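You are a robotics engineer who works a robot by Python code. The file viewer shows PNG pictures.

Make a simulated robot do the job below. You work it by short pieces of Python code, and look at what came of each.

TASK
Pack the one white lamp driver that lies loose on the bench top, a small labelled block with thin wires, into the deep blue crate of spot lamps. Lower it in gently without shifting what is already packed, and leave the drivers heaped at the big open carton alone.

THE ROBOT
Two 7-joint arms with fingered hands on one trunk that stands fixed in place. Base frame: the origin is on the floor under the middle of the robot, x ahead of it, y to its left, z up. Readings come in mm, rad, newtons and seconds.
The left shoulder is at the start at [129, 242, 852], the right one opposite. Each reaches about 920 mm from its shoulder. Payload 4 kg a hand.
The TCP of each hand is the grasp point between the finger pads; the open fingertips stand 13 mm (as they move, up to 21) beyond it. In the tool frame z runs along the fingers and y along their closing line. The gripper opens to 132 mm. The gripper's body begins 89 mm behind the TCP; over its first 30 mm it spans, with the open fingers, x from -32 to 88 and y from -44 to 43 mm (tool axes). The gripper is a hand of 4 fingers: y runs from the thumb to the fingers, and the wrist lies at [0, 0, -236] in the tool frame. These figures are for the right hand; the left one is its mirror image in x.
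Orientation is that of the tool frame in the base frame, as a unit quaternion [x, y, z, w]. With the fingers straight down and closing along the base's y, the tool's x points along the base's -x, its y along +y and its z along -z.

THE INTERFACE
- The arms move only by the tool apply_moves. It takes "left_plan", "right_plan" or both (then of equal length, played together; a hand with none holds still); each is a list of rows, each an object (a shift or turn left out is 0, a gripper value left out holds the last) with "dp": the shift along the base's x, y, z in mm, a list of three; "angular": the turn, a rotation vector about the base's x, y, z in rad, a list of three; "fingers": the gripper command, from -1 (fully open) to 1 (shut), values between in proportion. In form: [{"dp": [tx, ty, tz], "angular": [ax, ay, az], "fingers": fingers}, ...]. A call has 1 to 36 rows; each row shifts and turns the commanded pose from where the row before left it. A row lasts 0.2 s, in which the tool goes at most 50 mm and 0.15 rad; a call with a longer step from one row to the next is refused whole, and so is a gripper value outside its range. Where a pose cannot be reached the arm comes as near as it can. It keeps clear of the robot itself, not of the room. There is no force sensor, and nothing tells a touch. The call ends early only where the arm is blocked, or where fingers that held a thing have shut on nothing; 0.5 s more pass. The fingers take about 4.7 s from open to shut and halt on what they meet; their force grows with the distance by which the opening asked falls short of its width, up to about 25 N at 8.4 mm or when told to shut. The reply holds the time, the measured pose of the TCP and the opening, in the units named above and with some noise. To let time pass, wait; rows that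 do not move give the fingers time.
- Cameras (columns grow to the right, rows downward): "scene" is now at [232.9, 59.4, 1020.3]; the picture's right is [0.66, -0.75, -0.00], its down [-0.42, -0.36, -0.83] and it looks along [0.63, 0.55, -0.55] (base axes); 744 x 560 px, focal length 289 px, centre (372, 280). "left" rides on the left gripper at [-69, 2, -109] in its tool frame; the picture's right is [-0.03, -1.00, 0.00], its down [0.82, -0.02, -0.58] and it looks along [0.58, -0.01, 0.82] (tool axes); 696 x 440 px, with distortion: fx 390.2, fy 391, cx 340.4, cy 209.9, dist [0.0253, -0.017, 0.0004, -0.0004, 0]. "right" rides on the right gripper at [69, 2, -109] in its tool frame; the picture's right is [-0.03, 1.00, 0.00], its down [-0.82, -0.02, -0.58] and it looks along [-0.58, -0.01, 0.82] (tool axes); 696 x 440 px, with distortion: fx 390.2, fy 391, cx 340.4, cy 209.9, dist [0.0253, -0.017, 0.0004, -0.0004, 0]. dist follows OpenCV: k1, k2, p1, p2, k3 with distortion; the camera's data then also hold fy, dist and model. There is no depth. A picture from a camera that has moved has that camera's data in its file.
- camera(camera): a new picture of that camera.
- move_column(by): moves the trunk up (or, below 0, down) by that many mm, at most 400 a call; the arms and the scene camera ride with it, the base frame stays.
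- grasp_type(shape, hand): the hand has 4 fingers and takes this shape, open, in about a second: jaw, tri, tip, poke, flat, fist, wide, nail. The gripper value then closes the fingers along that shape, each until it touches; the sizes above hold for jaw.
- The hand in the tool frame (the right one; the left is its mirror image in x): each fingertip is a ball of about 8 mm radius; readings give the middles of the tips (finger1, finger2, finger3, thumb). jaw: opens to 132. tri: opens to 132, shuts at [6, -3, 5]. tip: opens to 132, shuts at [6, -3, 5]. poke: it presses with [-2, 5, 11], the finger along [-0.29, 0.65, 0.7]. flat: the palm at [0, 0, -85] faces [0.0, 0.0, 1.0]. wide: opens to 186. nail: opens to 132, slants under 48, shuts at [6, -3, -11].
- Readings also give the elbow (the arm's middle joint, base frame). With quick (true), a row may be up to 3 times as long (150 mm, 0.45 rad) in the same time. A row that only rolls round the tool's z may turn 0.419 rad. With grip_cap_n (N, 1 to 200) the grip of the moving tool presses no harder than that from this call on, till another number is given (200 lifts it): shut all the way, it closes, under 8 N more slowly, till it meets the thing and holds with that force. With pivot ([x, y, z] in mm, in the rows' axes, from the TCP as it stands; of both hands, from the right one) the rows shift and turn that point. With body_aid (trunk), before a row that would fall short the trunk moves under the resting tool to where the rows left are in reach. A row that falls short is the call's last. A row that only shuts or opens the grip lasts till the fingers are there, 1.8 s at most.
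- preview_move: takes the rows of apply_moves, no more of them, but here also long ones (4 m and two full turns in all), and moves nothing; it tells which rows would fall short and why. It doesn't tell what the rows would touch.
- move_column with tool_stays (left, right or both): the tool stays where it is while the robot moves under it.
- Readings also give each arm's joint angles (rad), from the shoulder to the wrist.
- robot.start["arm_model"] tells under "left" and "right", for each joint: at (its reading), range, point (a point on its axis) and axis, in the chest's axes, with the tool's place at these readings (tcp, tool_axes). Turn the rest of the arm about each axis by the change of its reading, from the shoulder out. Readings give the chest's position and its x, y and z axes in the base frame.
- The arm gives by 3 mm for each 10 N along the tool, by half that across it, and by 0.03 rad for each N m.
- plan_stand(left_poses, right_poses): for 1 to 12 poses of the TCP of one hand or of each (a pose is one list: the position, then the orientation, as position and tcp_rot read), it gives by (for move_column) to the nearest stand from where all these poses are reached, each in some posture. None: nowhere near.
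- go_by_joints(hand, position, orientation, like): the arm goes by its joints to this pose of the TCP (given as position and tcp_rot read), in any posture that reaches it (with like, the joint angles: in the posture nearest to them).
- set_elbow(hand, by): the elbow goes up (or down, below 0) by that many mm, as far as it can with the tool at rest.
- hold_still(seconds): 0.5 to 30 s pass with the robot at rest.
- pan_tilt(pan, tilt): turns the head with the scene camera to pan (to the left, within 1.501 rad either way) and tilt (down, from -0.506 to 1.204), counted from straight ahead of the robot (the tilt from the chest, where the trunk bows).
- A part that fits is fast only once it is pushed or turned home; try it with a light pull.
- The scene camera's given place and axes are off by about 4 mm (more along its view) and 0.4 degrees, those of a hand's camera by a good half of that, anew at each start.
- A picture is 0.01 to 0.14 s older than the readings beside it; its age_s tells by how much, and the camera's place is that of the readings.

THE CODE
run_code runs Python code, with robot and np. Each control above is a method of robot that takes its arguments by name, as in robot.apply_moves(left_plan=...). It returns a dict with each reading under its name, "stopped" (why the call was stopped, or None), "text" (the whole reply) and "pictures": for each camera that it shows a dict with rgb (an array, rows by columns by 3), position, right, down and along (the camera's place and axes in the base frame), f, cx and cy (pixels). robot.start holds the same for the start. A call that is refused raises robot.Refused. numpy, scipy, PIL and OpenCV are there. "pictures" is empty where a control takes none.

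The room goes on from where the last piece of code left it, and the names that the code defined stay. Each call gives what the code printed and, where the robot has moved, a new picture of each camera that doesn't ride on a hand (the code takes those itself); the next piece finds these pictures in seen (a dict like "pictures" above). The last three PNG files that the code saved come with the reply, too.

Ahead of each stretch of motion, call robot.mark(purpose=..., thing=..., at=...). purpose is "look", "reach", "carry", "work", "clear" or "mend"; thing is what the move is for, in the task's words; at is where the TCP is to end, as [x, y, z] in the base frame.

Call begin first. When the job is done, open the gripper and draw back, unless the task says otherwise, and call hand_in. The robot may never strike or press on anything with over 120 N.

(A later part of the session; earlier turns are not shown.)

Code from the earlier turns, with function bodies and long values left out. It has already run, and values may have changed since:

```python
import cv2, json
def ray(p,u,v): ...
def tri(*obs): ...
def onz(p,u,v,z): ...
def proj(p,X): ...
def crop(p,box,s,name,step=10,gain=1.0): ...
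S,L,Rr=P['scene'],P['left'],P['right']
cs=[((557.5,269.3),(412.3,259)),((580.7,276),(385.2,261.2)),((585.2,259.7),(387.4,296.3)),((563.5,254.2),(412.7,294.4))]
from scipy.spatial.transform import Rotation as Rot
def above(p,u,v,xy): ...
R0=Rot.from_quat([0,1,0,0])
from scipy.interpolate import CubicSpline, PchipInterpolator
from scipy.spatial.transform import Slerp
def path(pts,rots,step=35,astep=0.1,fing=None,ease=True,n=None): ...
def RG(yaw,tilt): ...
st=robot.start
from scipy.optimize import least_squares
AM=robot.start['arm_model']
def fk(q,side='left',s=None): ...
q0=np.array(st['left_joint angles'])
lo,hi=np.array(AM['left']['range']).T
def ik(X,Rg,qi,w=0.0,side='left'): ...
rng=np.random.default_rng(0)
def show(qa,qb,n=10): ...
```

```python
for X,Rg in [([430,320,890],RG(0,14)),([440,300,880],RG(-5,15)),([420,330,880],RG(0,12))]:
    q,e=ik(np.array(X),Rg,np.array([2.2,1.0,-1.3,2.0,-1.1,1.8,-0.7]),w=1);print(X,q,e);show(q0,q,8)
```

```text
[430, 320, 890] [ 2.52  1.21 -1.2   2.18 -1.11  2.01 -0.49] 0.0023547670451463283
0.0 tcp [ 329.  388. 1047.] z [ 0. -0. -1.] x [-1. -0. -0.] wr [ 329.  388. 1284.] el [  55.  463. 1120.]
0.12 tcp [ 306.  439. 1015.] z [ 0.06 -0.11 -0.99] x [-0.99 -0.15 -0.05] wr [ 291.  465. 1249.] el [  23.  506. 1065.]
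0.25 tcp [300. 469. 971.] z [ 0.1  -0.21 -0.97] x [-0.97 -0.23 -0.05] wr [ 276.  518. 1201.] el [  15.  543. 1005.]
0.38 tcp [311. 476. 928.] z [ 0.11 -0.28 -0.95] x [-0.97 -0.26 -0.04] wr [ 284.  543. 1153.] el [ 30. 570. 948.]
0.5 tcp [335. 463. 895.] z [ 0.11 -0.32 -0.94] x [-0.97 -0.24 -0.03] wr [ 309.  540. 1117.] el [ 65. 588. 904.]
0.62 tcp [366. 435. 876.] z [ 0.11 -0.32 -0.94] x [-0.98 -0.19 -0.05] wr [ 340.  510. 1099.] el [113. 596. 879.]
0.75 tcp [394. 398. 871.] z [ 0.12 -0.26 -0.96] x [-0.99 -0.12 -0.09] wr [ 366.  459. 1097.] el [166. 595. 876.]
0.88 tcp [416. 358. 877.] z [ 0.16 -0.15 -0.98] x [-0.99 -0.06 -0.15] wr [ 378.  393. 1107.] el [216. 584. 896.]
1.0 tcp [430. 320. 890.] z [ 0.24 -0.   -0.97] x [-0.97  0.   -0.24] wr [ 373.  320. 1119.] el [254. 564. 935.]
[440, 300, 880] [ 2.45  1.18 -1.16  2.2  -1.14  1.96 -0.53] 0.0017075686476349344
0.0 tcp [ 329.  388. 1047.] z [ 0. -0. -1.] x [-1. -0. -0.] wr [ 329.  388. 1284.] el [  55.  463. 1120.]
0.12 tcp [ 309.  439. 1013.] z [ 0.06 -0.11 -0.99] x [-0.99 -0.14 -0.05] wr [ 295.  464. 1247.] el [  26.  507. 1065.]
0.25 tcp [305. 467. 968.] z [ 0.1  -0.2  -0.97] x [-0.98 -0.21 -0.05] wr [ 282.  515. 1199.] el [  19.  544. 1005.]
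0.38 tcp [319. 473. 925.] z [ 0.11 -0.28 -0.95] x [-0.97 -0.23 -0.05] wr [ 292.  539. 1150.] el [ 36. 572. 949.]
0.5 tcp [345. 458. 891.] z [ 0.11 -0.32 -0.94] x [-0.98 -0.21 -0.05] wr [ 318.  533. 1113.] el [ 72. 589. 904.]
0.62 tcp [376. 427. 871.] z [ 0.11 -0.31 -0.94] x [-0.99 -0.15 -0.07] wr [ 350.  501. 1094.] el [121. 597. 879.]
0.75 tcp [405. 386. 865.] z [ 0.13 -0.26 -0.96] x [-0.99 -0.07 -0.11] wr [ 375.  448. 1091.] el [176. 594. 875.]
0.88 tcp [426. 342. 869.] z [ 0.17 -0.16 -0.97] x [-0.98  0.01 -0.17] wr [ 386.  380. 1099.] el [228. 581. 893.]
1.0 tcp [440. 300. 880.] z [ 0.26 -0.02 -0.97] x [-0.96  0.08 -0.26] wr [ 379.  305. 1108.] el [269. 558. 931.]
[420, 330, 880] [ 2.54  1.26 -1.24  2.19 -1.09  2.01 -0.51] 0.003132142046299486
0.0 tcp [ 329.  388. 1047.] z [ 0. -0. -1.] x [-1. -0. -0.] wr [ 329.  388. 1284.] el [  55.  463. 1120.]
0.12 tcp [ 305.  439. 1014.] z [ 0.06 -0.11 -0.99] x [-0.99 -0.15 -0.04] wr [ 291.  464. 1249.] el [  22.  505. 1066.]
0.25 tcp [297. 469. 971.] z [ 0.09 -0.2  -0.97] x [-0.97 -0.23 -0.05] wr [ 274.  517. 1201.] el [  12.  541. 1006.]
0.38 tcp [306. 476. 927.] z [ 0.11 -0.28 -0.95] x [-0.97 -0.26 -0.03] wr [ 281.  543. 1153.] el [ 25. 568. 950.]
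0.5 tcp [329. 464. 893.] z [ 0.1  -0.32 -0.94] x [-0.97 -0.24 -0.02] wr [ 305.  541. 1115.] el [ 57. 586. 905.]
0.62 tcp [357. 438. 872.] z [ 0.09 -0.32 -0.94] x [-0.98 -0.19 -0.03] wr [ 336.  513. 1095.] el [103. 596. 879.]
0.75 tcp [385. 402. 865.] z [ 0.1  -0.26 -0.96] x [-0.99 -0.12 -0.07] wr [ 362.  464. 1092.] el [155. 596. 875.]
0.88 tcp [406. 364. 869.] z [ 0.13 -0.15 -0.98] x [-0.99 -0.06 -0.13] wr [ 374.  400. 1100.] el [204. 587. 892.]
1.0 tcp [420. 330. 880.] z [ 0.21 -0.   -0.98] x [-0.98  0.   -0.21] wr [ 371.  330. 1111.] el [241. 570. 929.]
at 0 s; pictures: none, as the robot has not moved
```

```python
def brief(r):
    print(r['stopped'])
    for k in ['t','left_position','left_tcp_rot','left_gripper_width','left_fingertips','left_joint angles','left_elbow','right_position','chest position']:print(k,r.get(k))
robot.mark(purpose='reach',thing='white lamp driver',at=[755,83,778])
st=robot.go_by_joints(hand='left',position=[420,330,880],orientation=RG(0,12).as_quat().tolist(),like=[2.54,1.26,-1.24,2.19,-1.09,2.0,-0.51])
brief(st)
L2=robot.camera(camera='left')['pictures']['left']
crop(L2,(0,0,696,440),2,'a.png',step=50,gain=1.3)
```

```text
None
t 5.5
left_position [419.7, 331.1, 879.1]
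left_tcp_rot [-0.003, 0.994, 0.0, 0.106]
left_gripper_width 132.0
left_fingertips [[-17.9, 73.7, 4.0], [17.5, 73.7, 5.1], [18.1, -73.8, 5.0], [-17.2, -74.0, 4.9]]
left_joint angles [2.513, 1.257, -1.204, 2.196, -1.084, 2.019, -0.497]
left_elbow [243.5, 569.4, 930.1]
right_position [470.6, 14.3, 1021.9]
chest position [110.4, 0.4, 858.9]
at 6 s; pictures: scene, a.png
```

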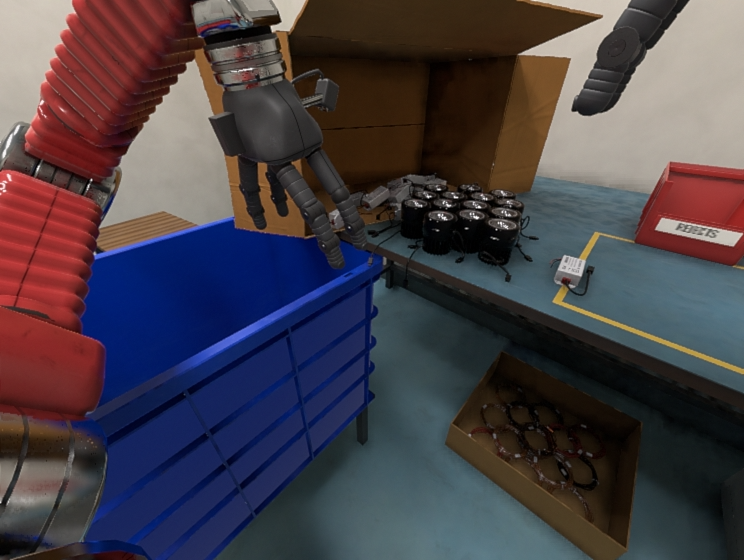

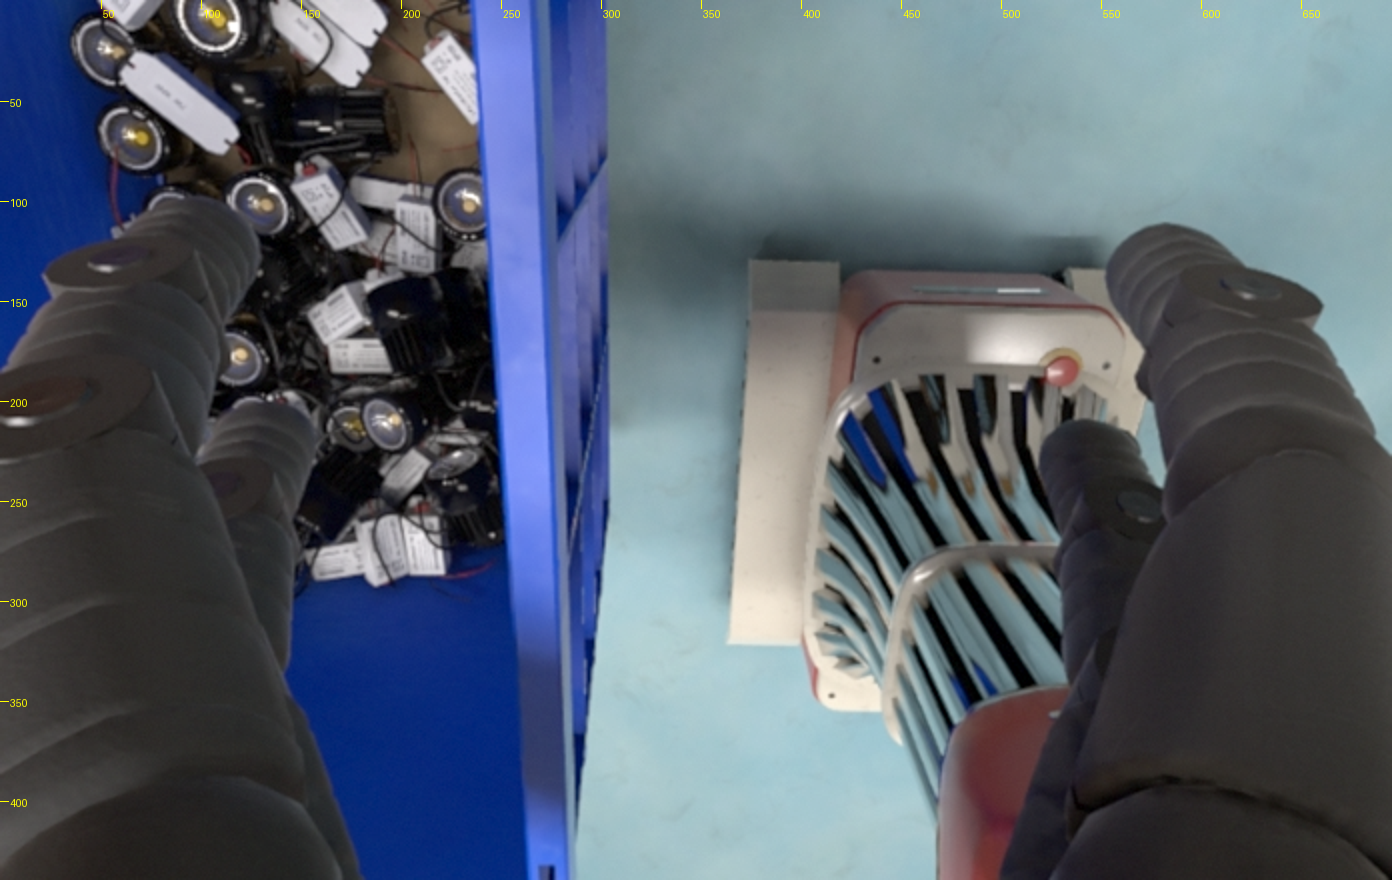

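```python
for n,a,b in [('led1',(172,30),(121,177.5)),('led2',(225,68),(175.5,213.5)),('led3',(244,61),(197,211)),('drv',(209,44),(165,185)),('drv back',(267,138),(221.5,287))]:
    print(n,tri((L,*a),(L2,*b)))
crop(L2,(20,0,260,200),6,'a.png',step=10,gain=1.5)
def cur(s=None):
    s=s or st
    return np.array(s['left_position']),Rot.from_quat(s['left_tcp_rot'])
p,Rc=cur()
for tilt in [5,7,9]:
    rows=path([p,[590,205,868],[720,98,850],[745,84,825],[753,83,780]],[Rc,RG(2,12),RG(4.9,tilt+4),RG(4.9,tilt+2),RG(4.9,tilt)])
    r=robot.preview_move(left_plan=rows);print(len(rows),r['text'])
```

```text
led1 (array([241.5, 701.5, 356.7]), [2.5, 2.5])
led2 (array([180.5, 610.2, 370.5]), [0.0, 0.0])
led3 (array([201.1, 562.7, 400.7]), [2.4, 2.4])
drv (array([205.1, 657.2, 292.2]), [1.1, 1.1])
drv back (array([ 45.4, 536.1, 394. ]), [0.2, 0.2])
18 every row is in reach
left fingertips at the last pose, as now bent (base frame): [[766.0, 157.0, 778.0], [730.0, 154.0, 775.0], [742.0, 7.0, 775.0], [777.0, 10.0, 778.0]]
18 every row is in reach
left fingertips at the last pose, as now bent (base frame): [[766.0, 157.0, 778.0], [730.0, 154.0, 774.0], [742.0, 7.0, 774.0], [778.0, 10.0, 778.0]]
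18 every row is in reach
left fingertips at the last pose, as now bent (base frame): [[766.0, 157.0, 779.0], [730.0, 154.0, 773.0], [742.0, 7.0, 773.0], [778.0, 10.0, 779.0]]
at 6 s; pictures: scene, a.png
```

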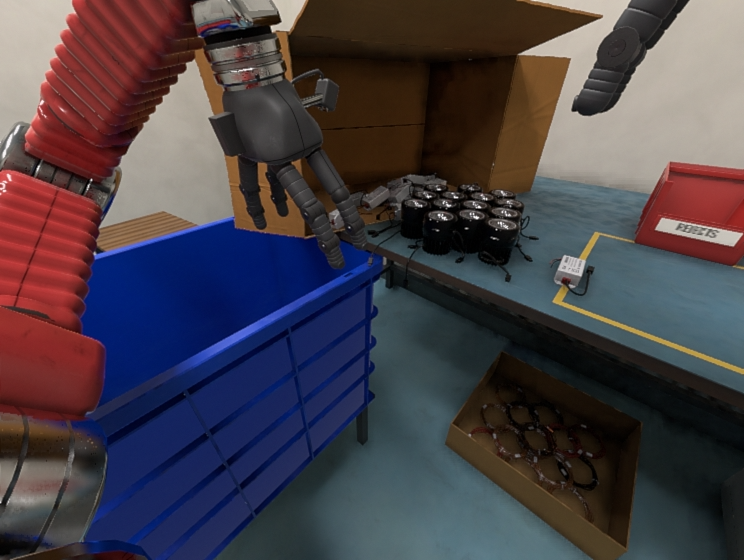

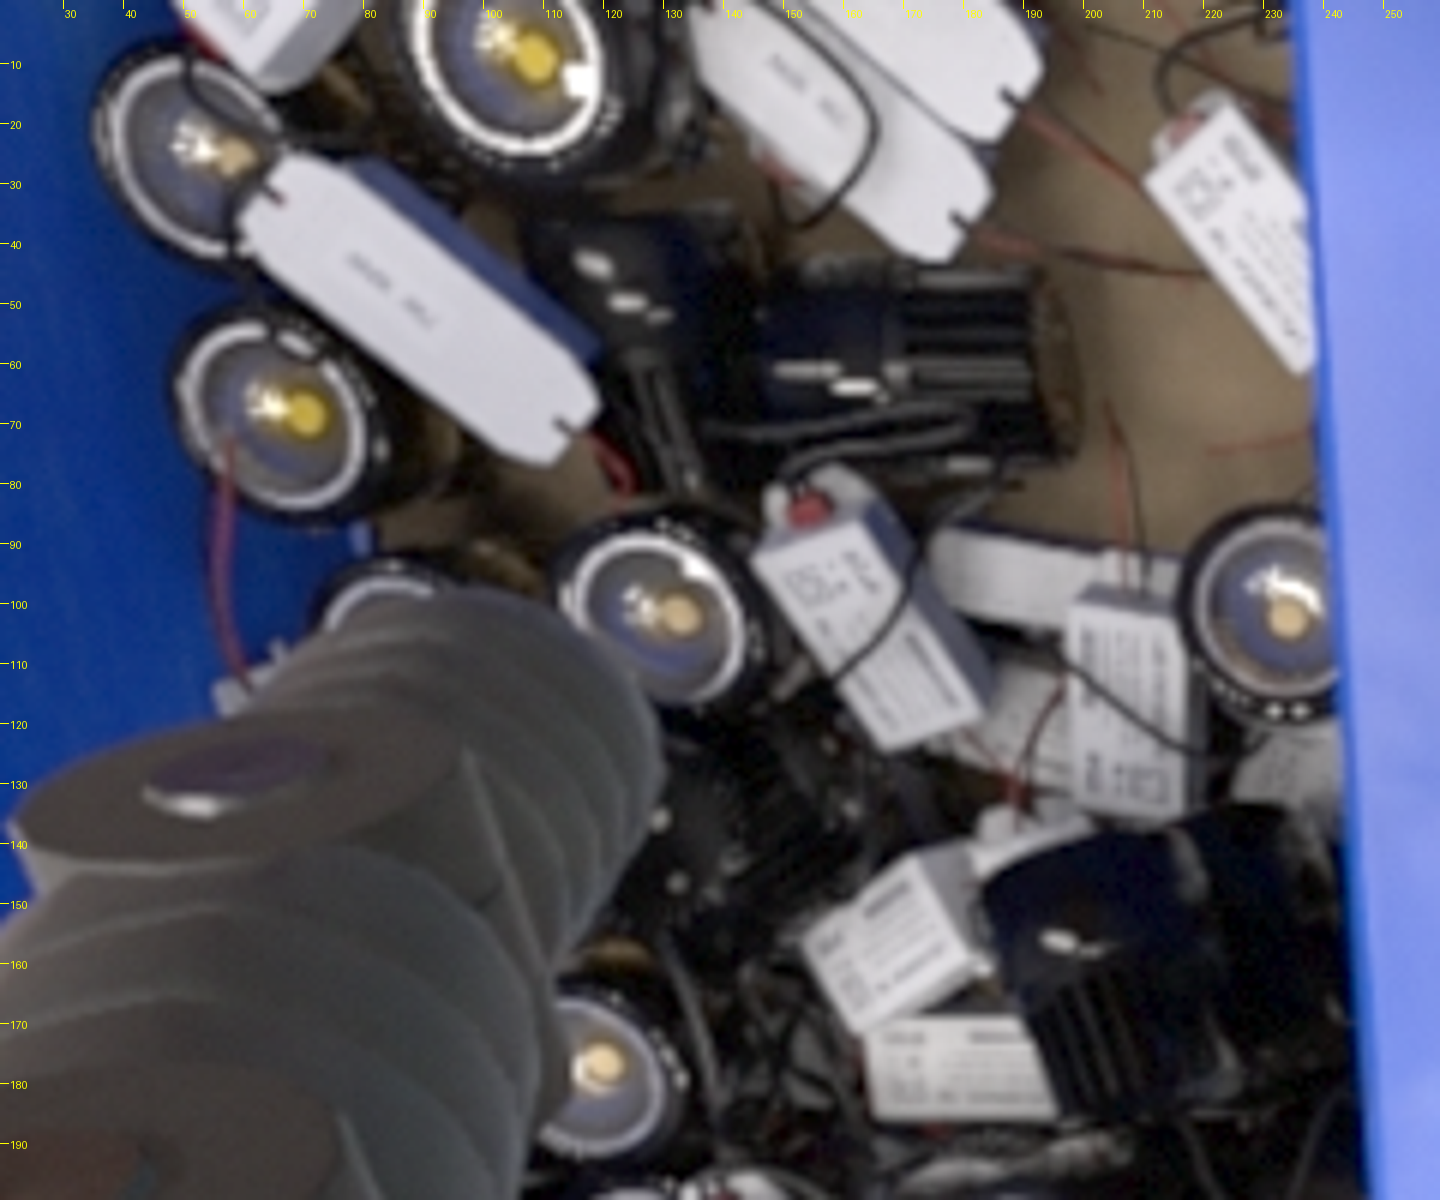

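```python
p,Rc=cur()
rows=path([p,[590,200,882],[705,100,868],[748,83,828]],[Rc,RG(2,12),RG(4.9,11),RG(4.9,8)],fing=0.15)
r=robot.preview_move(left_plan=rows);print(len(rows),r['text'])
if 'every row' in r['text']:
    st=robot.apply_moves(left_plan=rows);brief(st)
    L3=robot.camera(camera='left')['pictures']['left'];R3=robot.camera(camera='right')['pictures']['right'];S3=robot.camera(camera='scene')['pictures']['scene']
    crop(L3,(0,0,696,440),2,'a.png',step=50);crop(R3,(0,0,696,440),2,'b.png',step=50,gain=1.3)
```

```text
16 every row is in reach
left fingertips at the last pose, as now bent (base frame): [[761.0, 157.0, 826.0], [725.0, 154.0, 821.0], [737.0, 7.0, 821.0], [773.0, 10.0, 826.0]]
None
t 9.2
left_position [748.8, 80.7, 826.4]
left_tcp_rot [-0.039, 0.997, 0.003, 0.069]
left_gripper_width 56.1
left_fingertips [[-18.7, 36.9, 4.0], [17.9, 36.1, 4.4], [18.3, -36.3, 4.5], [-18.3, -36.7, 4.6]]
left_joint angles [2.367, 0.154, -1.592, 0.855, -1.424, 1.728, -0.784]
left_elbow [462.6, 268.7, 976.9]
right_position [470.5, 14.4, 1022.0]
chest position [110.7, 0.4, 858.7]
at 9 s; pictures: scene, a.png, b.png
```

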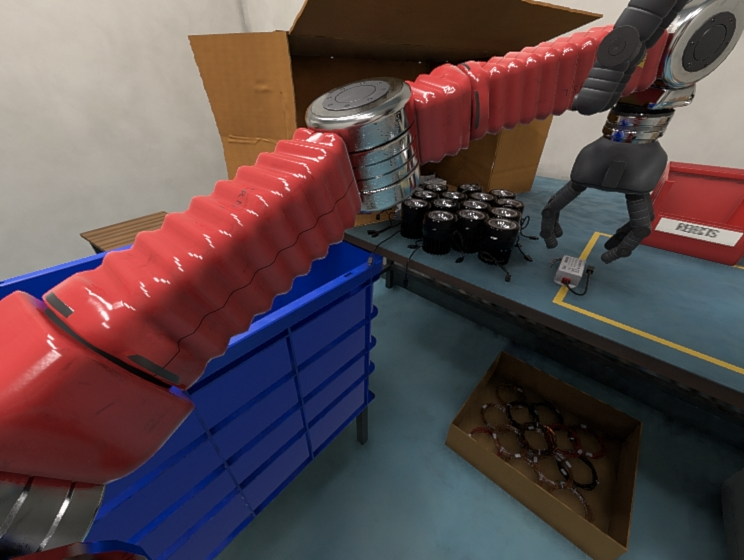

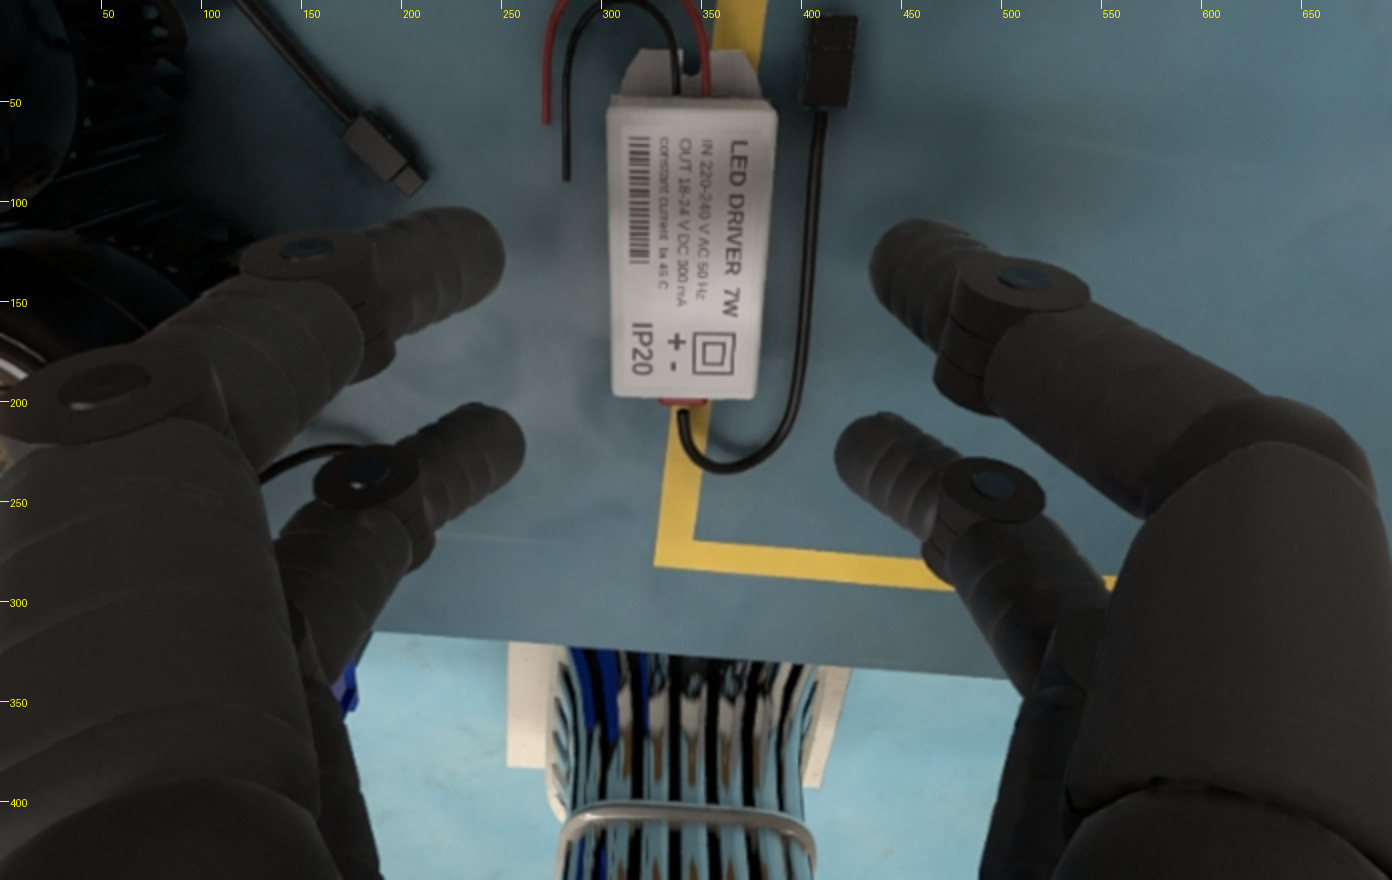

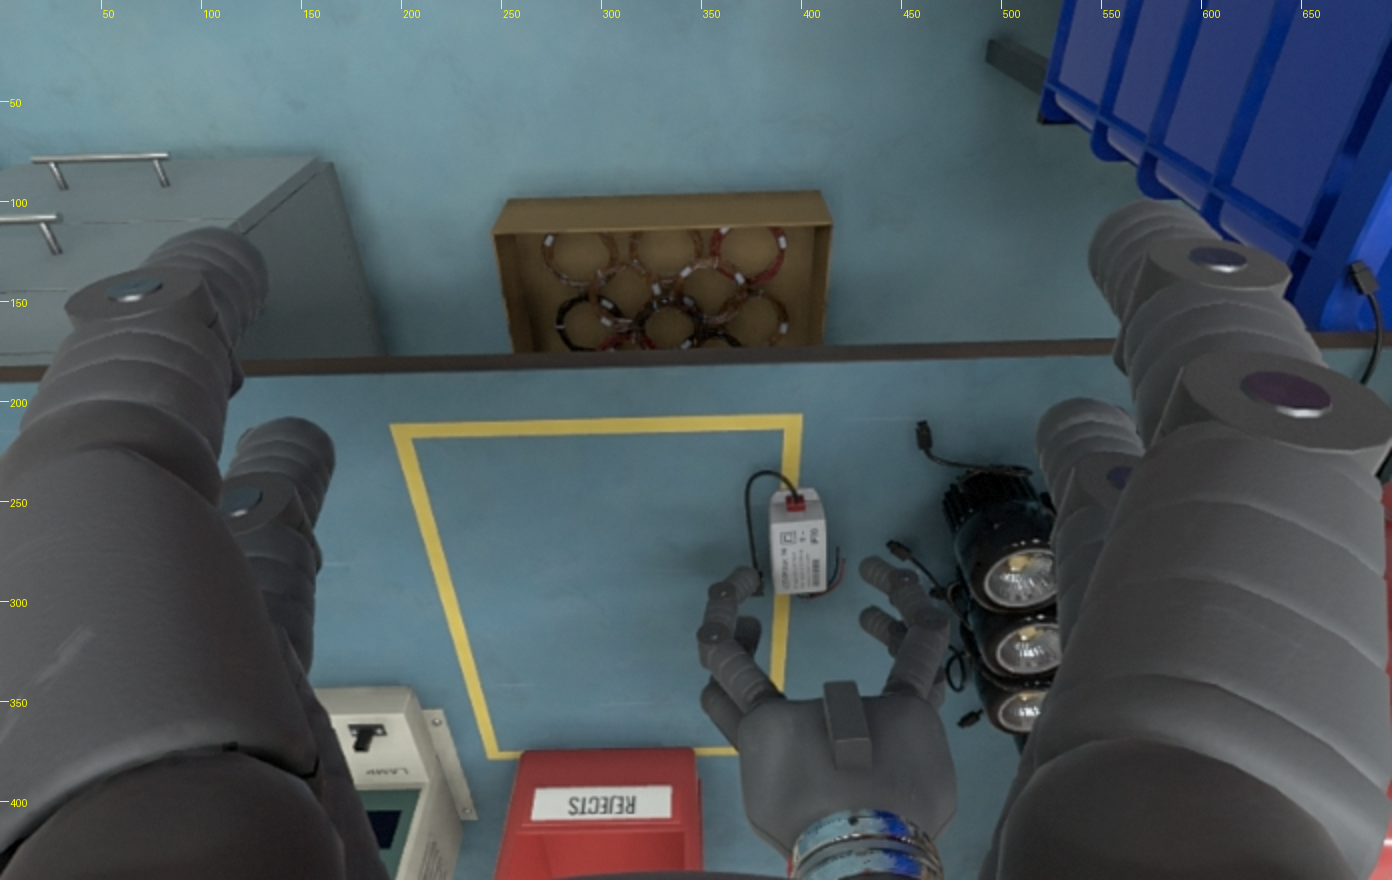

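```python
cl=[(305.5,197.5),(377,199),(387.5,55),(303,53)]
C=[]
for (a,b),c in zip(cs,cl):
    t=tri((S,*a),(Rr,*b),(L3,*c));C.append(t[0]);print(t,tri((Rr,*b),(L3,*c)),onz(L3,*c,782))
print('yellow',tri((S,551.4,301.3),(Rr,400.9,206.1),(L3,326.5,282.5)),tri((Rr,400.9,206.1),(L3,326.5,282.5)))
print('plug near top',tri((Rr,377.3,288),(L3,412,53)))
print('cable loop',tri((Rr,383,235.3),(L3,362,234)))
print('black end',tri((Rr,418.5,272.5),(L3,283,90)),'red end',tri((Rr,421.5,278.5),(L3,273,62)))
for uv in [(409,65),(406,110),(402,160),(397,200)]:print(onz(L3,*uv,766))
```

```text
(array([722.2,  95.8, 780.4]), [1.5, 0.5, 1.0]) (array([722.2,  95. , 780.6]), [0.2, 0.2]) [723.   94.7 782. ]
(array([724.9,  63.3, 780.4]), [2.3, 0.5, 1.8]) (array([724.9,  62.2, 780.9]), [0.6, 0.6]) [725.5  61.8 782. ]
(array([787. ,  68.4, 780.4]), [2.0, 0.4, 1.9]) (array([787. ,  67.4, 780.2]), [0.9, 0.9]) [787.4  66.7 782. ]
(array([784.4, 101. , 780.1]), [1.6, 0.3, 1.4]) (array([784.4, 100.2, 779.8]), [0.6, 0.6]) [784.7  99.5 782. ]
yellow (array([658.6,  81.4, 760.2]), [2.6, 1.2, 1.4]) (array([658.6,  80.1, 760.4]), [0.1, 0.1])
plug near top (array([787.5,  55.3, 765.2]), [1.0, 1.0])
cable loop (array([696.8,  62.3, 765.5]), [1.8, 1.8])
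black end (array([765.6, 109.7, 759.3]), [0.3, 0.3]) red end (array([777.1, 114.7, 758.8]), [0.4, 0.4])
[782.9  54.8 766. ]
[763.8  52.6 766. ]
[740.   50.2 766. ]
[718.5  49.  766. ]
at 9 s; pictures: none, as the robot has not moved
```

```python
p,Rc=cur()
rows=path([p,[754.5,81,778]],[Rc,RG(4.7,5.5)],step=14)
r=robot.preview_move(left_plan=rows);print(len(rows),r['text'])
if 'every row' in r['text']:
    robot.mark(purpose='reach',thing='white lamp driver',at=[754.5,81,778])
    st=robot.apply_moves(left_plan=rows);brief(st)
    if st['stopped'] is None and np.linalg.norm(np.array(st['left_position'])-[754.5,81,778])<2.5:
        st=robot.apply_moves(left_plan=[{'fingers':1}],grip_cap_n=12);brief(st)
    L4=robot.camera(camera='left')['pictures']['left'];R4=robot.camera(camera='right')['pictures']['right'];S4=robot.camera(camera='scene')['pictures']['scene']
    crop(L4,(0,0,696,440),2,'a.png',step=50);crop(R4,(330,200,470,330),6,'b.png',step=20,gain=1.3);crop(S4,(510,200,650,320),6,'c.png',step=20,gain=1.3)
```

```text
5 every row is in reach
left fingertips at the last pose, as now bent (base frame): [[769.0, 120.0, 777.0], [734.0, 117.0, 774.0], [740.0, 45.0, 774.0], [775.0, 48.0, 777.0]]
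None
t 10.5
left_position [755.4, 83.7, 779.8]
left_tcp_rot [-0.042, 0.998, 0.003, 0.048]
left_gripper_width 56.1
left_fingertips [[-18.7, 36.9, 4.0], [17.9, 36.1, 4.4], [18.3, -36.3, 4.5], [-18.3, -36.7, 4.6]]
left_joint angles [2.295, 0.152, -1.607, 0.848, -1.433, 1.693, -0.789]
left_elbow [467.6, 265.7, 949.9]
right_position [470.8, 14.2, 1021.8]
chest position [110.9, 0.3, 858.7]
at 10 s; pictures: scene, a.png, b.png, c.png
```

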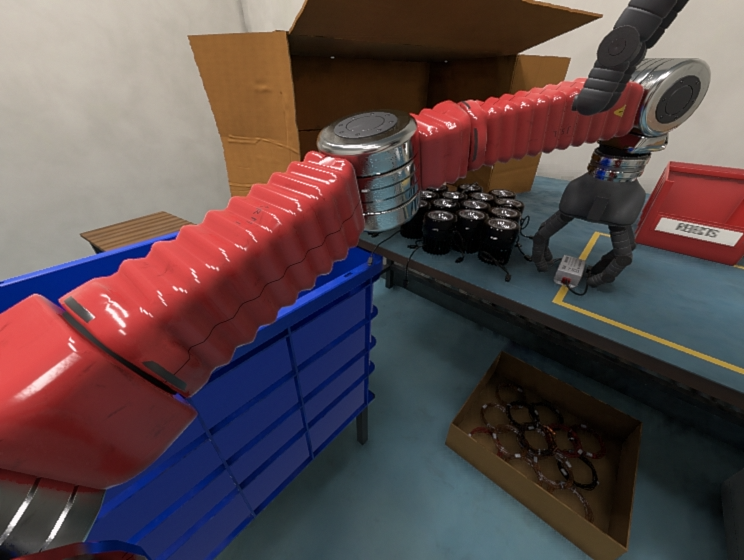

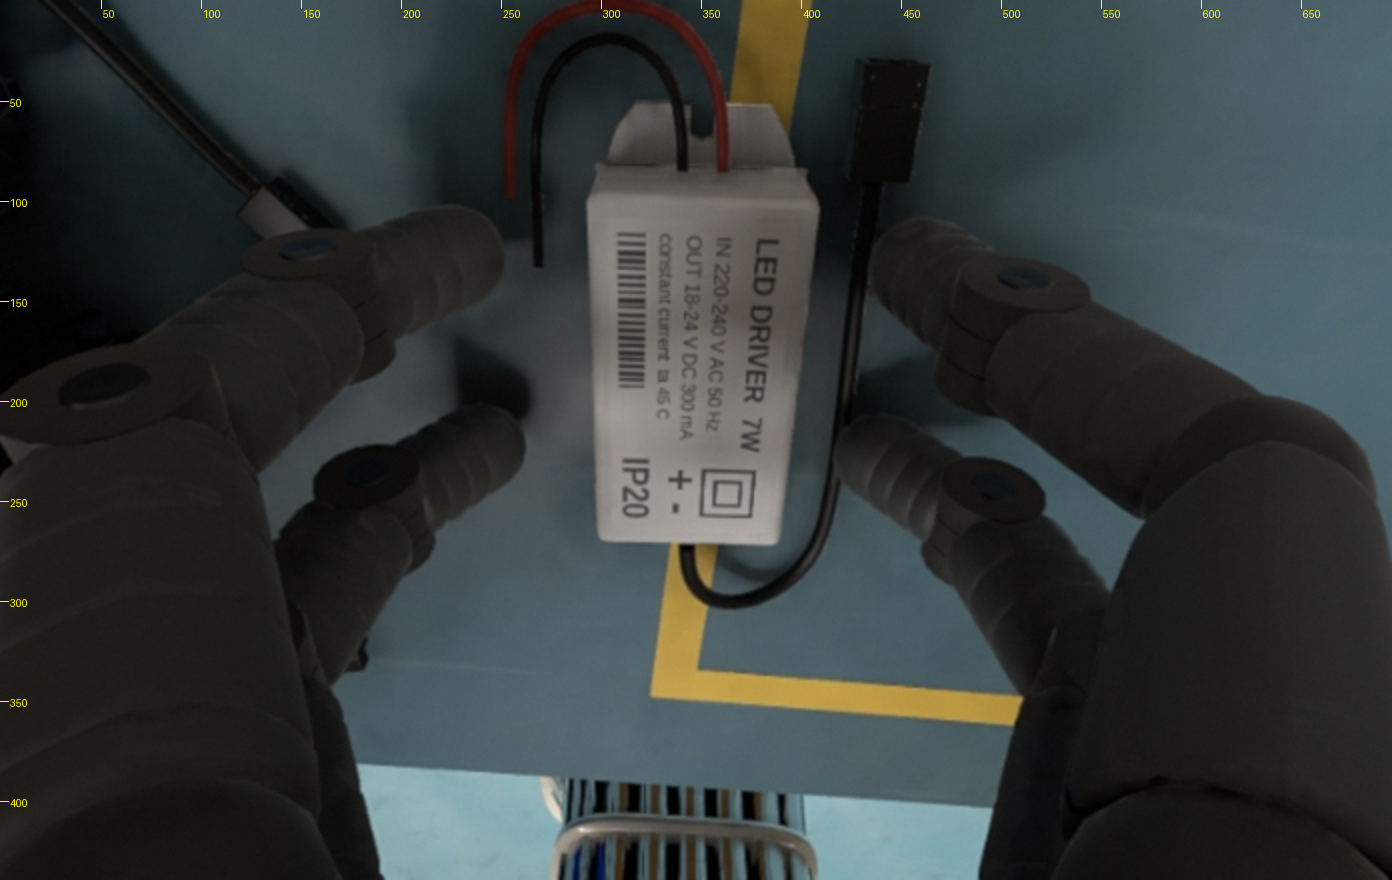

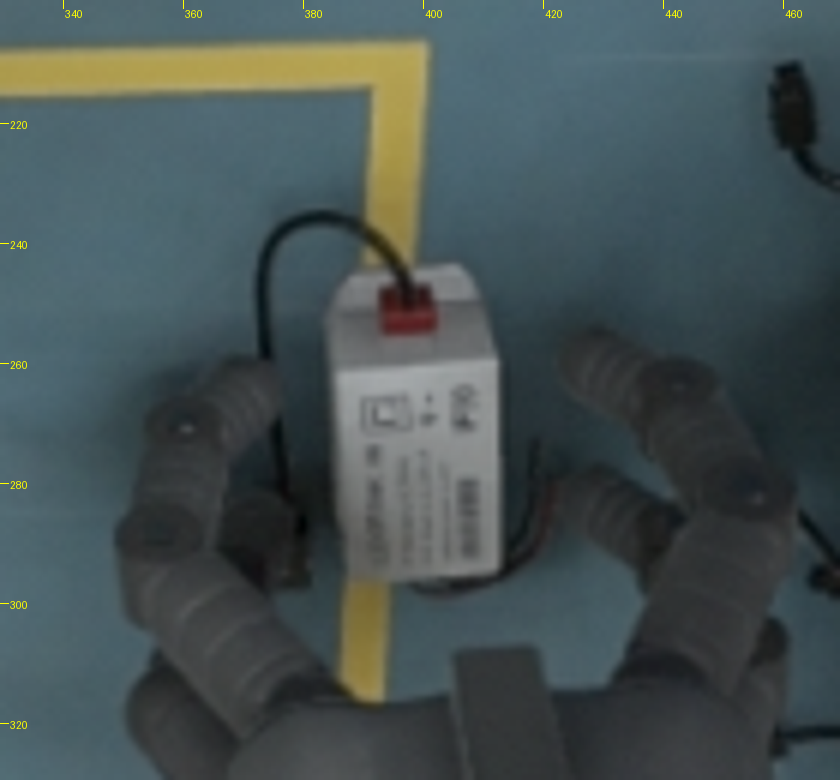

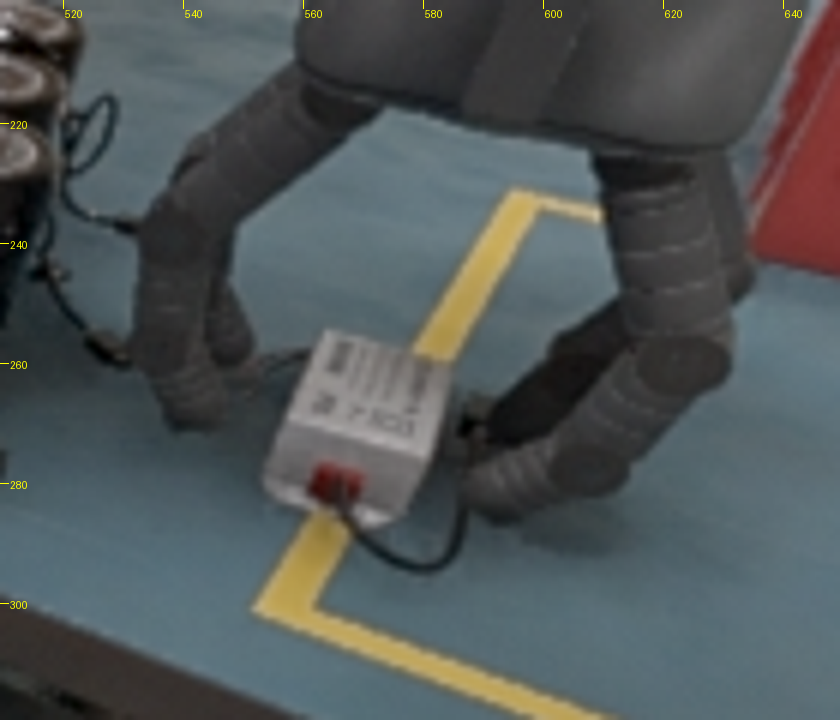

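```python
st=robot.apply_moves(left_plan=[{'dp':[-0.5,-2.5,-3],'fingers':0.25},{'fingers':1}],grip_cap_n=12);brief(st)
L4=robot.camera(camera='left')['pictures']['left'];R4=robot.camera(camera='right')['pictures']['right'];S4=robot.camera(camera='scene')['pictures']['scene']
crop(L4,(0,0,696,440),2,'a.png',step=50);crop(R4,(330,200,470,330),6,'b.png',step=20,gain=1.3);crop(S4,(510,200,650,320),6,'c.png',step=20,gain=1.3)
stg=st
```

```text
None
t 12.4
left_position [754.8, 80.1, 777.5]
left_tcp_rot [-0.042, 0.998, 0.002, 0.048]
left_gripper_width 28.0
left_fingertips [[-17.6, 21.9, 5.5], [18.0, 21.9, 5.5], [18.6, -20.8, 5.0], [-18.2, -20.7, 4.9]]
left_joint angles [2.292, 0.152, -1.607, 0.853, -1.433, 1.689, -0.78]
left_elbow [469.3, 263.7, 948.8]
right_position [470.5, 14.2, 1021.9]
chest position [110.7, 0.3, 858.7]
at 12 s; pictures: scene, a.png, b.png, c.png
```

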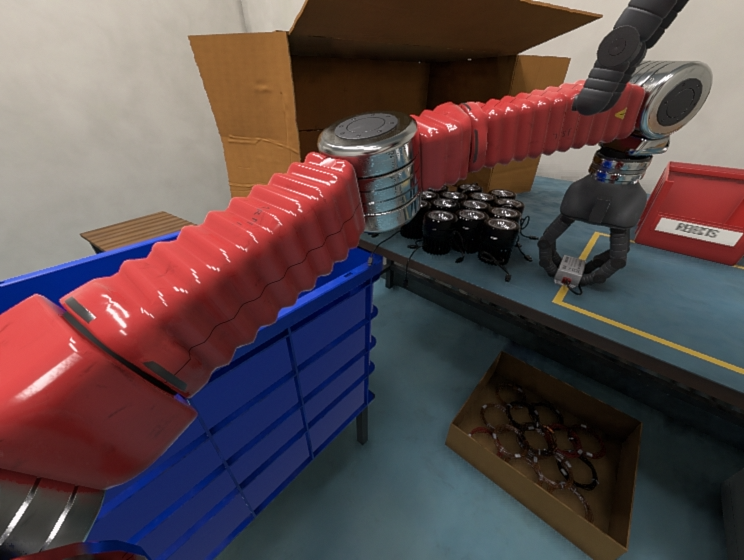

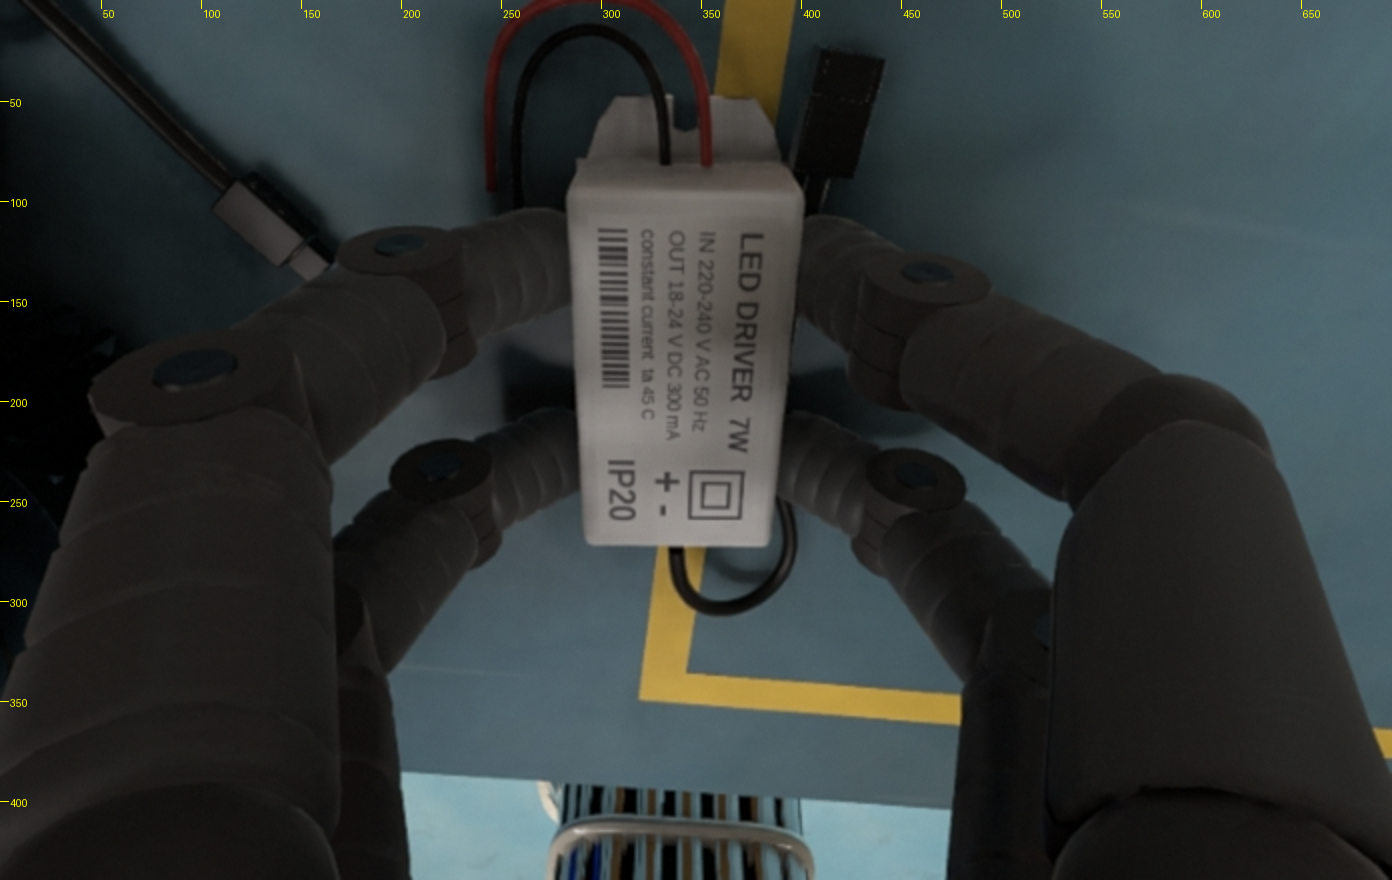

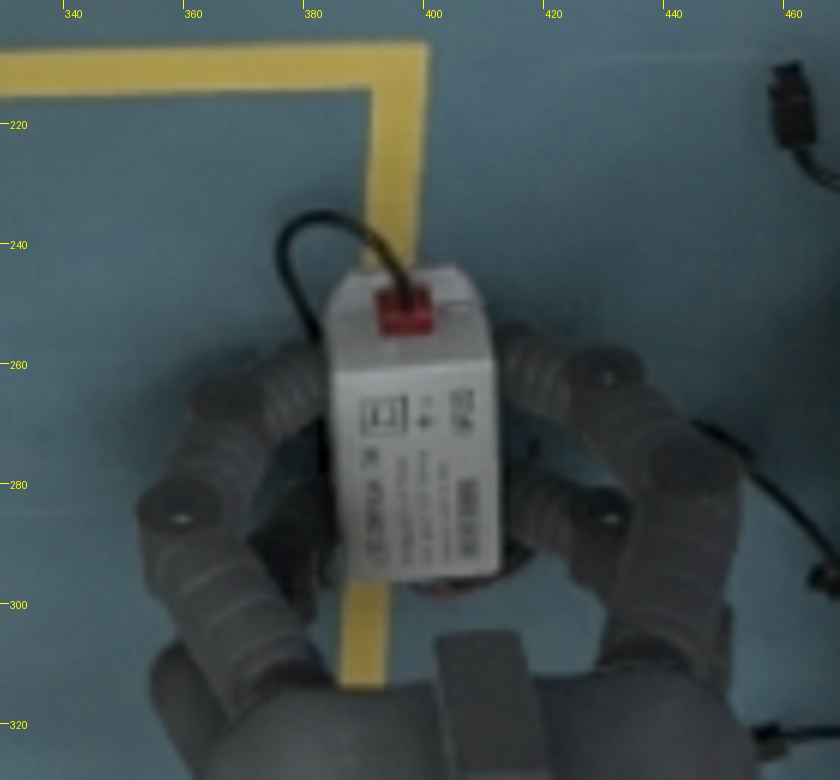

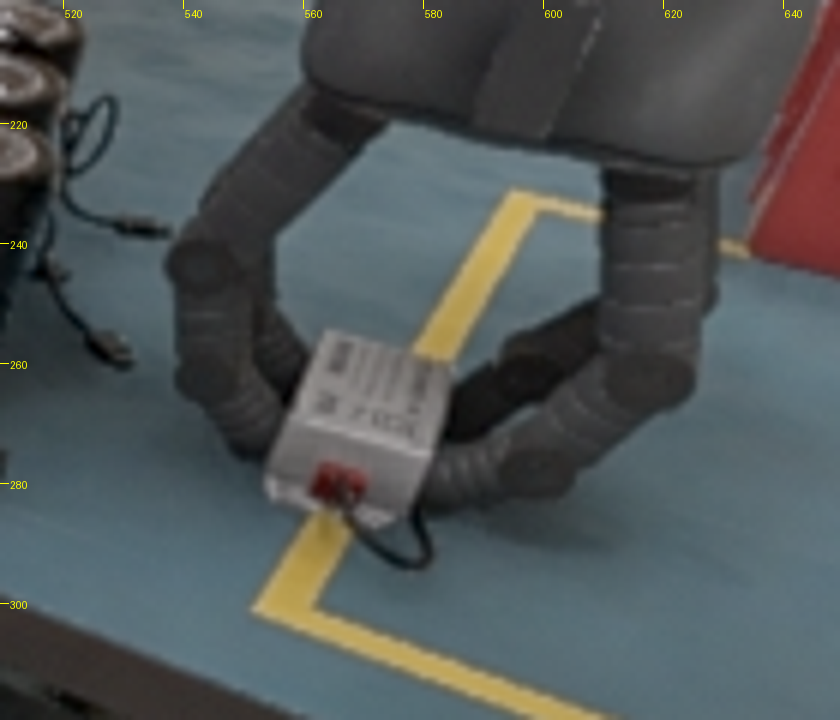

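```python
for uv in [(200,50),(235,65),(235,83),(195,88),(200,10),(215,65)]:print(uv,onz(L2,*uv,270))
print([onz(L2,*uv,291) for uv in [(210.5,29.5),(224,16),(235.5,62)]])
print([onz(L,*uv,270) for uv in [(324,25),(324,100),(290,25)]])
p,Rc=cur()
for X in [[380,550],[330,550]]:
  for yaw in [0,30,-20]:
    rows=path([p,[745,82,830],[690,105,880],[520,240,890],[400,400,870],[X[0],X[1]-20,790],[*X,680],[*X,300]],[Rc,RG(4.7,8),RG(4.7,11),RG(0,14),RG(yaw/2,16),RG(yaw,12),RG(yaw,6),RG(yaw,5.5)],step=45,ease=False)
    r=robot.preview_move(left_plan=rows);print(X,yaw,len(rows),r['text'].split('\n')[0])
for X,Rg in [([400,400,870],RG(0,16)),([380,530,790],RG(0,12)),([380,550,600],RG(0,6)),([380,550,300],RG(0,6))]:
    sol=[]
    for k in range(50):
        q,e=ik(np.array(X),Rg,np.array([2,1.4,-1.5,2,-1.3,1.2,-1])+rng.normal(0,0.6,7))
        if e<1 and q[5]>0:sol.append(q)
    sol=sorted(sol,key=lambda q:q[0])
    for q in sol[::max(1,len(sol)//8)]:print(q,fk(q)[2][3].round())
    print()
```

```text
(200, 50) [444.7 569.8 270. ]
(235, 65) [422.3 511.7 270. ]
(235, 83) [392.3 514.1 270. ]
(195, 88) [381.6 585.9 270. ]
(200, 10) [506.  562.6 270. ]
(215, 65) [421.2 546.5 270. ]
[array([476.9, 542.1, 291. ]), array([497.4, 518.2, 291. ]), array([428.3, 505.3, 291. ])]
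[array([244.6, 420.1, 270. ]), array([ 86.3, 420.1, 270. ]), array([242.8, 490.7, 270. ])]
[380, 550] 0 31 left hand would fall short: row 15, 16, 17 (row 15: joint 1, 6 at its end (1 is at the shoulder); short by 21.0 mm and 0.0 rad; another posture of the arm reaches the last pose; with body_aid the robot looks for a place from which the rows are in reach)
[380, 550] 30 31 left hand would fall short: row 15, 16, 17, 18 (row 15: joint 1, 6 at its end (1 is at the shoulder); short by 38.0 mm and 0.07 rad; another posture of the arm reaches the last pose; with body_aid the robot looks for a place from which the rows are in reach)
[380, 550] -20 31 left hand would fall short: row 15, 16 (row 15: joint 1, 6 at its end (1 is at the shoulder); short by 11.0 mm and 0.017 rad; another posture of the arm reaches the last pose; with body_aid the robot looks for a place from which the rows are in reach)
[330, 550] 0 32 left hand would fall short: row 15, 16, 17, 18 (row 15: joint 1, 6 at its end (1 is at the shoulder); short by 13.0 mm and 0.0 rad; another posture of the arm reaches the last pose; with body_aid the robot looks for a place from which the rows are in reach)
[330, 550] 30 32 left hand would fall short: row 15, 16, 17, 18, 19 (row 15: joint 1, 6 at its end (1 is at the shoulder); short by 26.0 mm and 0.035 rad; another posture of the arm reaches the last pose; with body_aid the robot looks for a place from which the rows are in reach)
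[330, 550] -20 32 left hand would fall short: row 15, 16, 17 (row 15: joint 1, 6 at its end (1 is at the shoulder); short by 5.0 mm and 0.0 rad; another posture of the arm reaches the last pose; with body_aid the robot looks for a place from which the rows are in reach)
[ 0.77  1.72  0.47  2.22 -1.12  1.88 -0.81] [133. 590. 923.]
[ 0.97  1.84  0.2   2.22 -1.08  1.76 -0.88] [104. 582. 953.]
[ 1.03  1.97  0.07  2.22 -1.03  1.63 -0.95] [ 76. 567. 986.]
[ 1.03  2.09 -0.01  2.22 -0.97  1.52 -1.02] [  55.  549. 1015.]
[ 2.8   1.5  -1.48  2.22 -1.15  2.01 -0.75] [166. 593. 893.]
[ 2.8   1.5  -1.49  2.22 -1.15  2.01 -0.75] [165. 593. 894.]
[ 2.82  1.5  -1.51  2.22 -1.15  2.01 -0.75] [165. 593. 894.]
[ 2.89  1.5  -1.58  2.22 -1.15  2.   -0.75] [164. 593. 895.]
[ 2.97  1.5  -1.66  2.22 -1.15  2.   -0.76] [162. 593. 896.]

[ 1.11  2.32 -0.63  2.11 -0.99  1.23 -1.54] [   4.  513. 1046.]
[ 1.36  2.12 -0.66  2.11 -1.15  1.47 -1.41] [  7. 553. 974.]
[ 1.52  2.03 -0.72  2.11 -1.22  1.59 -1.37] [ 16. 568. 938.]
[ 1.62  1.98 -0.78  2.11 -1.25  1.65 -1.34] [ 23. 575. 918.]
[ 1.76  1.94 -0.86  2.11 -1.29  1.73 -1.32] [ 32. 581. 897.]
[ 1.98  1.88 -1.01  2.11 -1.33  1.82 -1.29] [ 45. 587. 871.]
[ 2.27  1.84 -1.23  2.11 -1.37  1.92 -1.27] [ 61. 591. 845.]
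[ 2.48  1.83 -1.39  2.11 -1.4   1.98 -1.26] [ 72. 592. 830.]
[ 2.6   1.82 -1.48  2.11 -1.41  2.01 -1.25] [ 78. 593. 822.]

[ 0.63  2.24 -0.82  2.14 -1.18  0.7  -1.51] [ 111.  535. 1053.]
[ 1.14  2.03 -1.04  2.14 -1.43  1.05 -1.39] [ 55. 571. 964.]
[ 1.24  2.01 -1.1   2.14 -1.46  1.1  -1.38] [ 49. 575. 949.]
[ 1.36  1.98 -1.18  2.14 -1.49  1.16 -1.38] [ 43. 578. 931.]
[ 1.48  1.97 -1.25  2.14 -1.52  1.21 -1.37] [ 39. 580. 916.]
[ 1.64  1.95 -1.36  2.13 -1.55  1.28 -1.37] [ 35. 582. 895.]
[ 1.92  1.94 -1.56  2.13 -1.6   1.39 -1.37] [ 30. 584. 861.]
[ 2.19  1.95 -1.75  2.13 -1.65  1.49 -1.38] [ 29. 583. 828.]
[ 2.62  2.   -2.03  2.13 -1.74  1.68 -1.4 ] [ 35. 575. 770.]

[ 0.5   1.45 -0.95  1.7  -1.96  0.62 -1.19] [150. 591. 787.]
[ 0.92  1.47 -1.41  1.7  -1.94  0.57 -1.15] [162. 592. 797.]
[ 1.07  1.47 -1.58  1.7  -1.94  0.56 -1.14] [166. 592. 800.]
[ 1.2   1.47 -1.72  1.7  -1.94  0.55 -1.13] [169. 592. 802.]
[ 1.35  1.47 -1.89  1.7  -1.93  0.53 -1.12] [173. 591. 805.]
[ 1.47  1.46 -2.02  1.7  -1.93  0.52 -1.11] [177. 591. 807.]
[ 1.59  1.46 -2.16  1.7  -1.93  0.5  -1.1 ] [181. 591. 810.]
[ 1.86  1.43 -2.46  1.7  -1.92  0.46 -1.06] [194. 590. 817.]
[ 1.94  1.41 -2.56  1.7  -1.92  0.43 -1.05] [200. 589. 821.]
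at 12 s; pictures: scene
```

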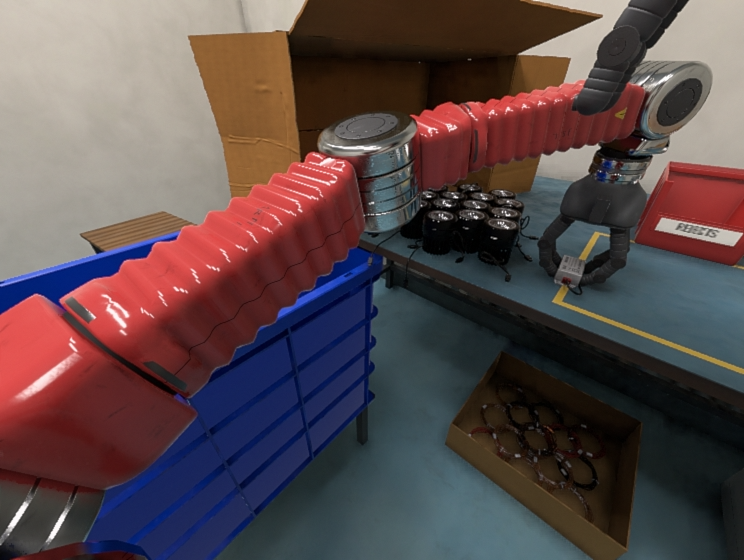

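```python
p,Rc=cur()
for tl,x in [(20,380),(24,380),(18,360),(20,350)]:
    pts=[p,[745,82,830],[690,105,882],[510,235,895],[x,390,880],[x-20,500,820]]
    rs=[Rc,RG(4.7,8),RG(4.7,11),RG(0,16),RG(-5,tl),RG(-5,16)]
    rows=path(pts,rs,step=42)
    rows2=path([pts[-1],[380,550,680],[380,550,300]],[rs[-1],RG(0,6),RG(0,5.5)],step=49,ease=False)
    r=robot.preview_move(left_plan=(rows+rows2)[:36]);print(tl,x,len(rows),len(rows2),r['text'].split('\n')[0])
```

```text
20 380 22 12 left hand would fall short: row 18, 19 (row 18: joint 1, 6 at its end (1 is at the shoulder); short by 25.0 mm and 0.017 rad; another posture of the arm reaches the last pose; with body_aid the robot looks for a place from which the rows are in reach)
24 380 22 12 every row is in reach
18 360 23 12 left hand would fall short: row 18, 19, 20, 21 (row 18: joint 1, 6 at its end (1 is at the shoulder); short by 27.0 mm and 0.0 rad; another posture of the arm reaches the last pose; with body_aid the robot looks for a place from which the rows are in reach)
20 350 23 12 left hand would fall short: row 18, 19, 20, 21 (row 18: joint 1, 6 at its end (1 is at the shoulder); short by 28.0 mm and 0.017 rad; another posture of the arm reaches the last pose; with body_aid the robot looks for a place from which the rows are in reach)
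at 12 s; pictures: scene
```

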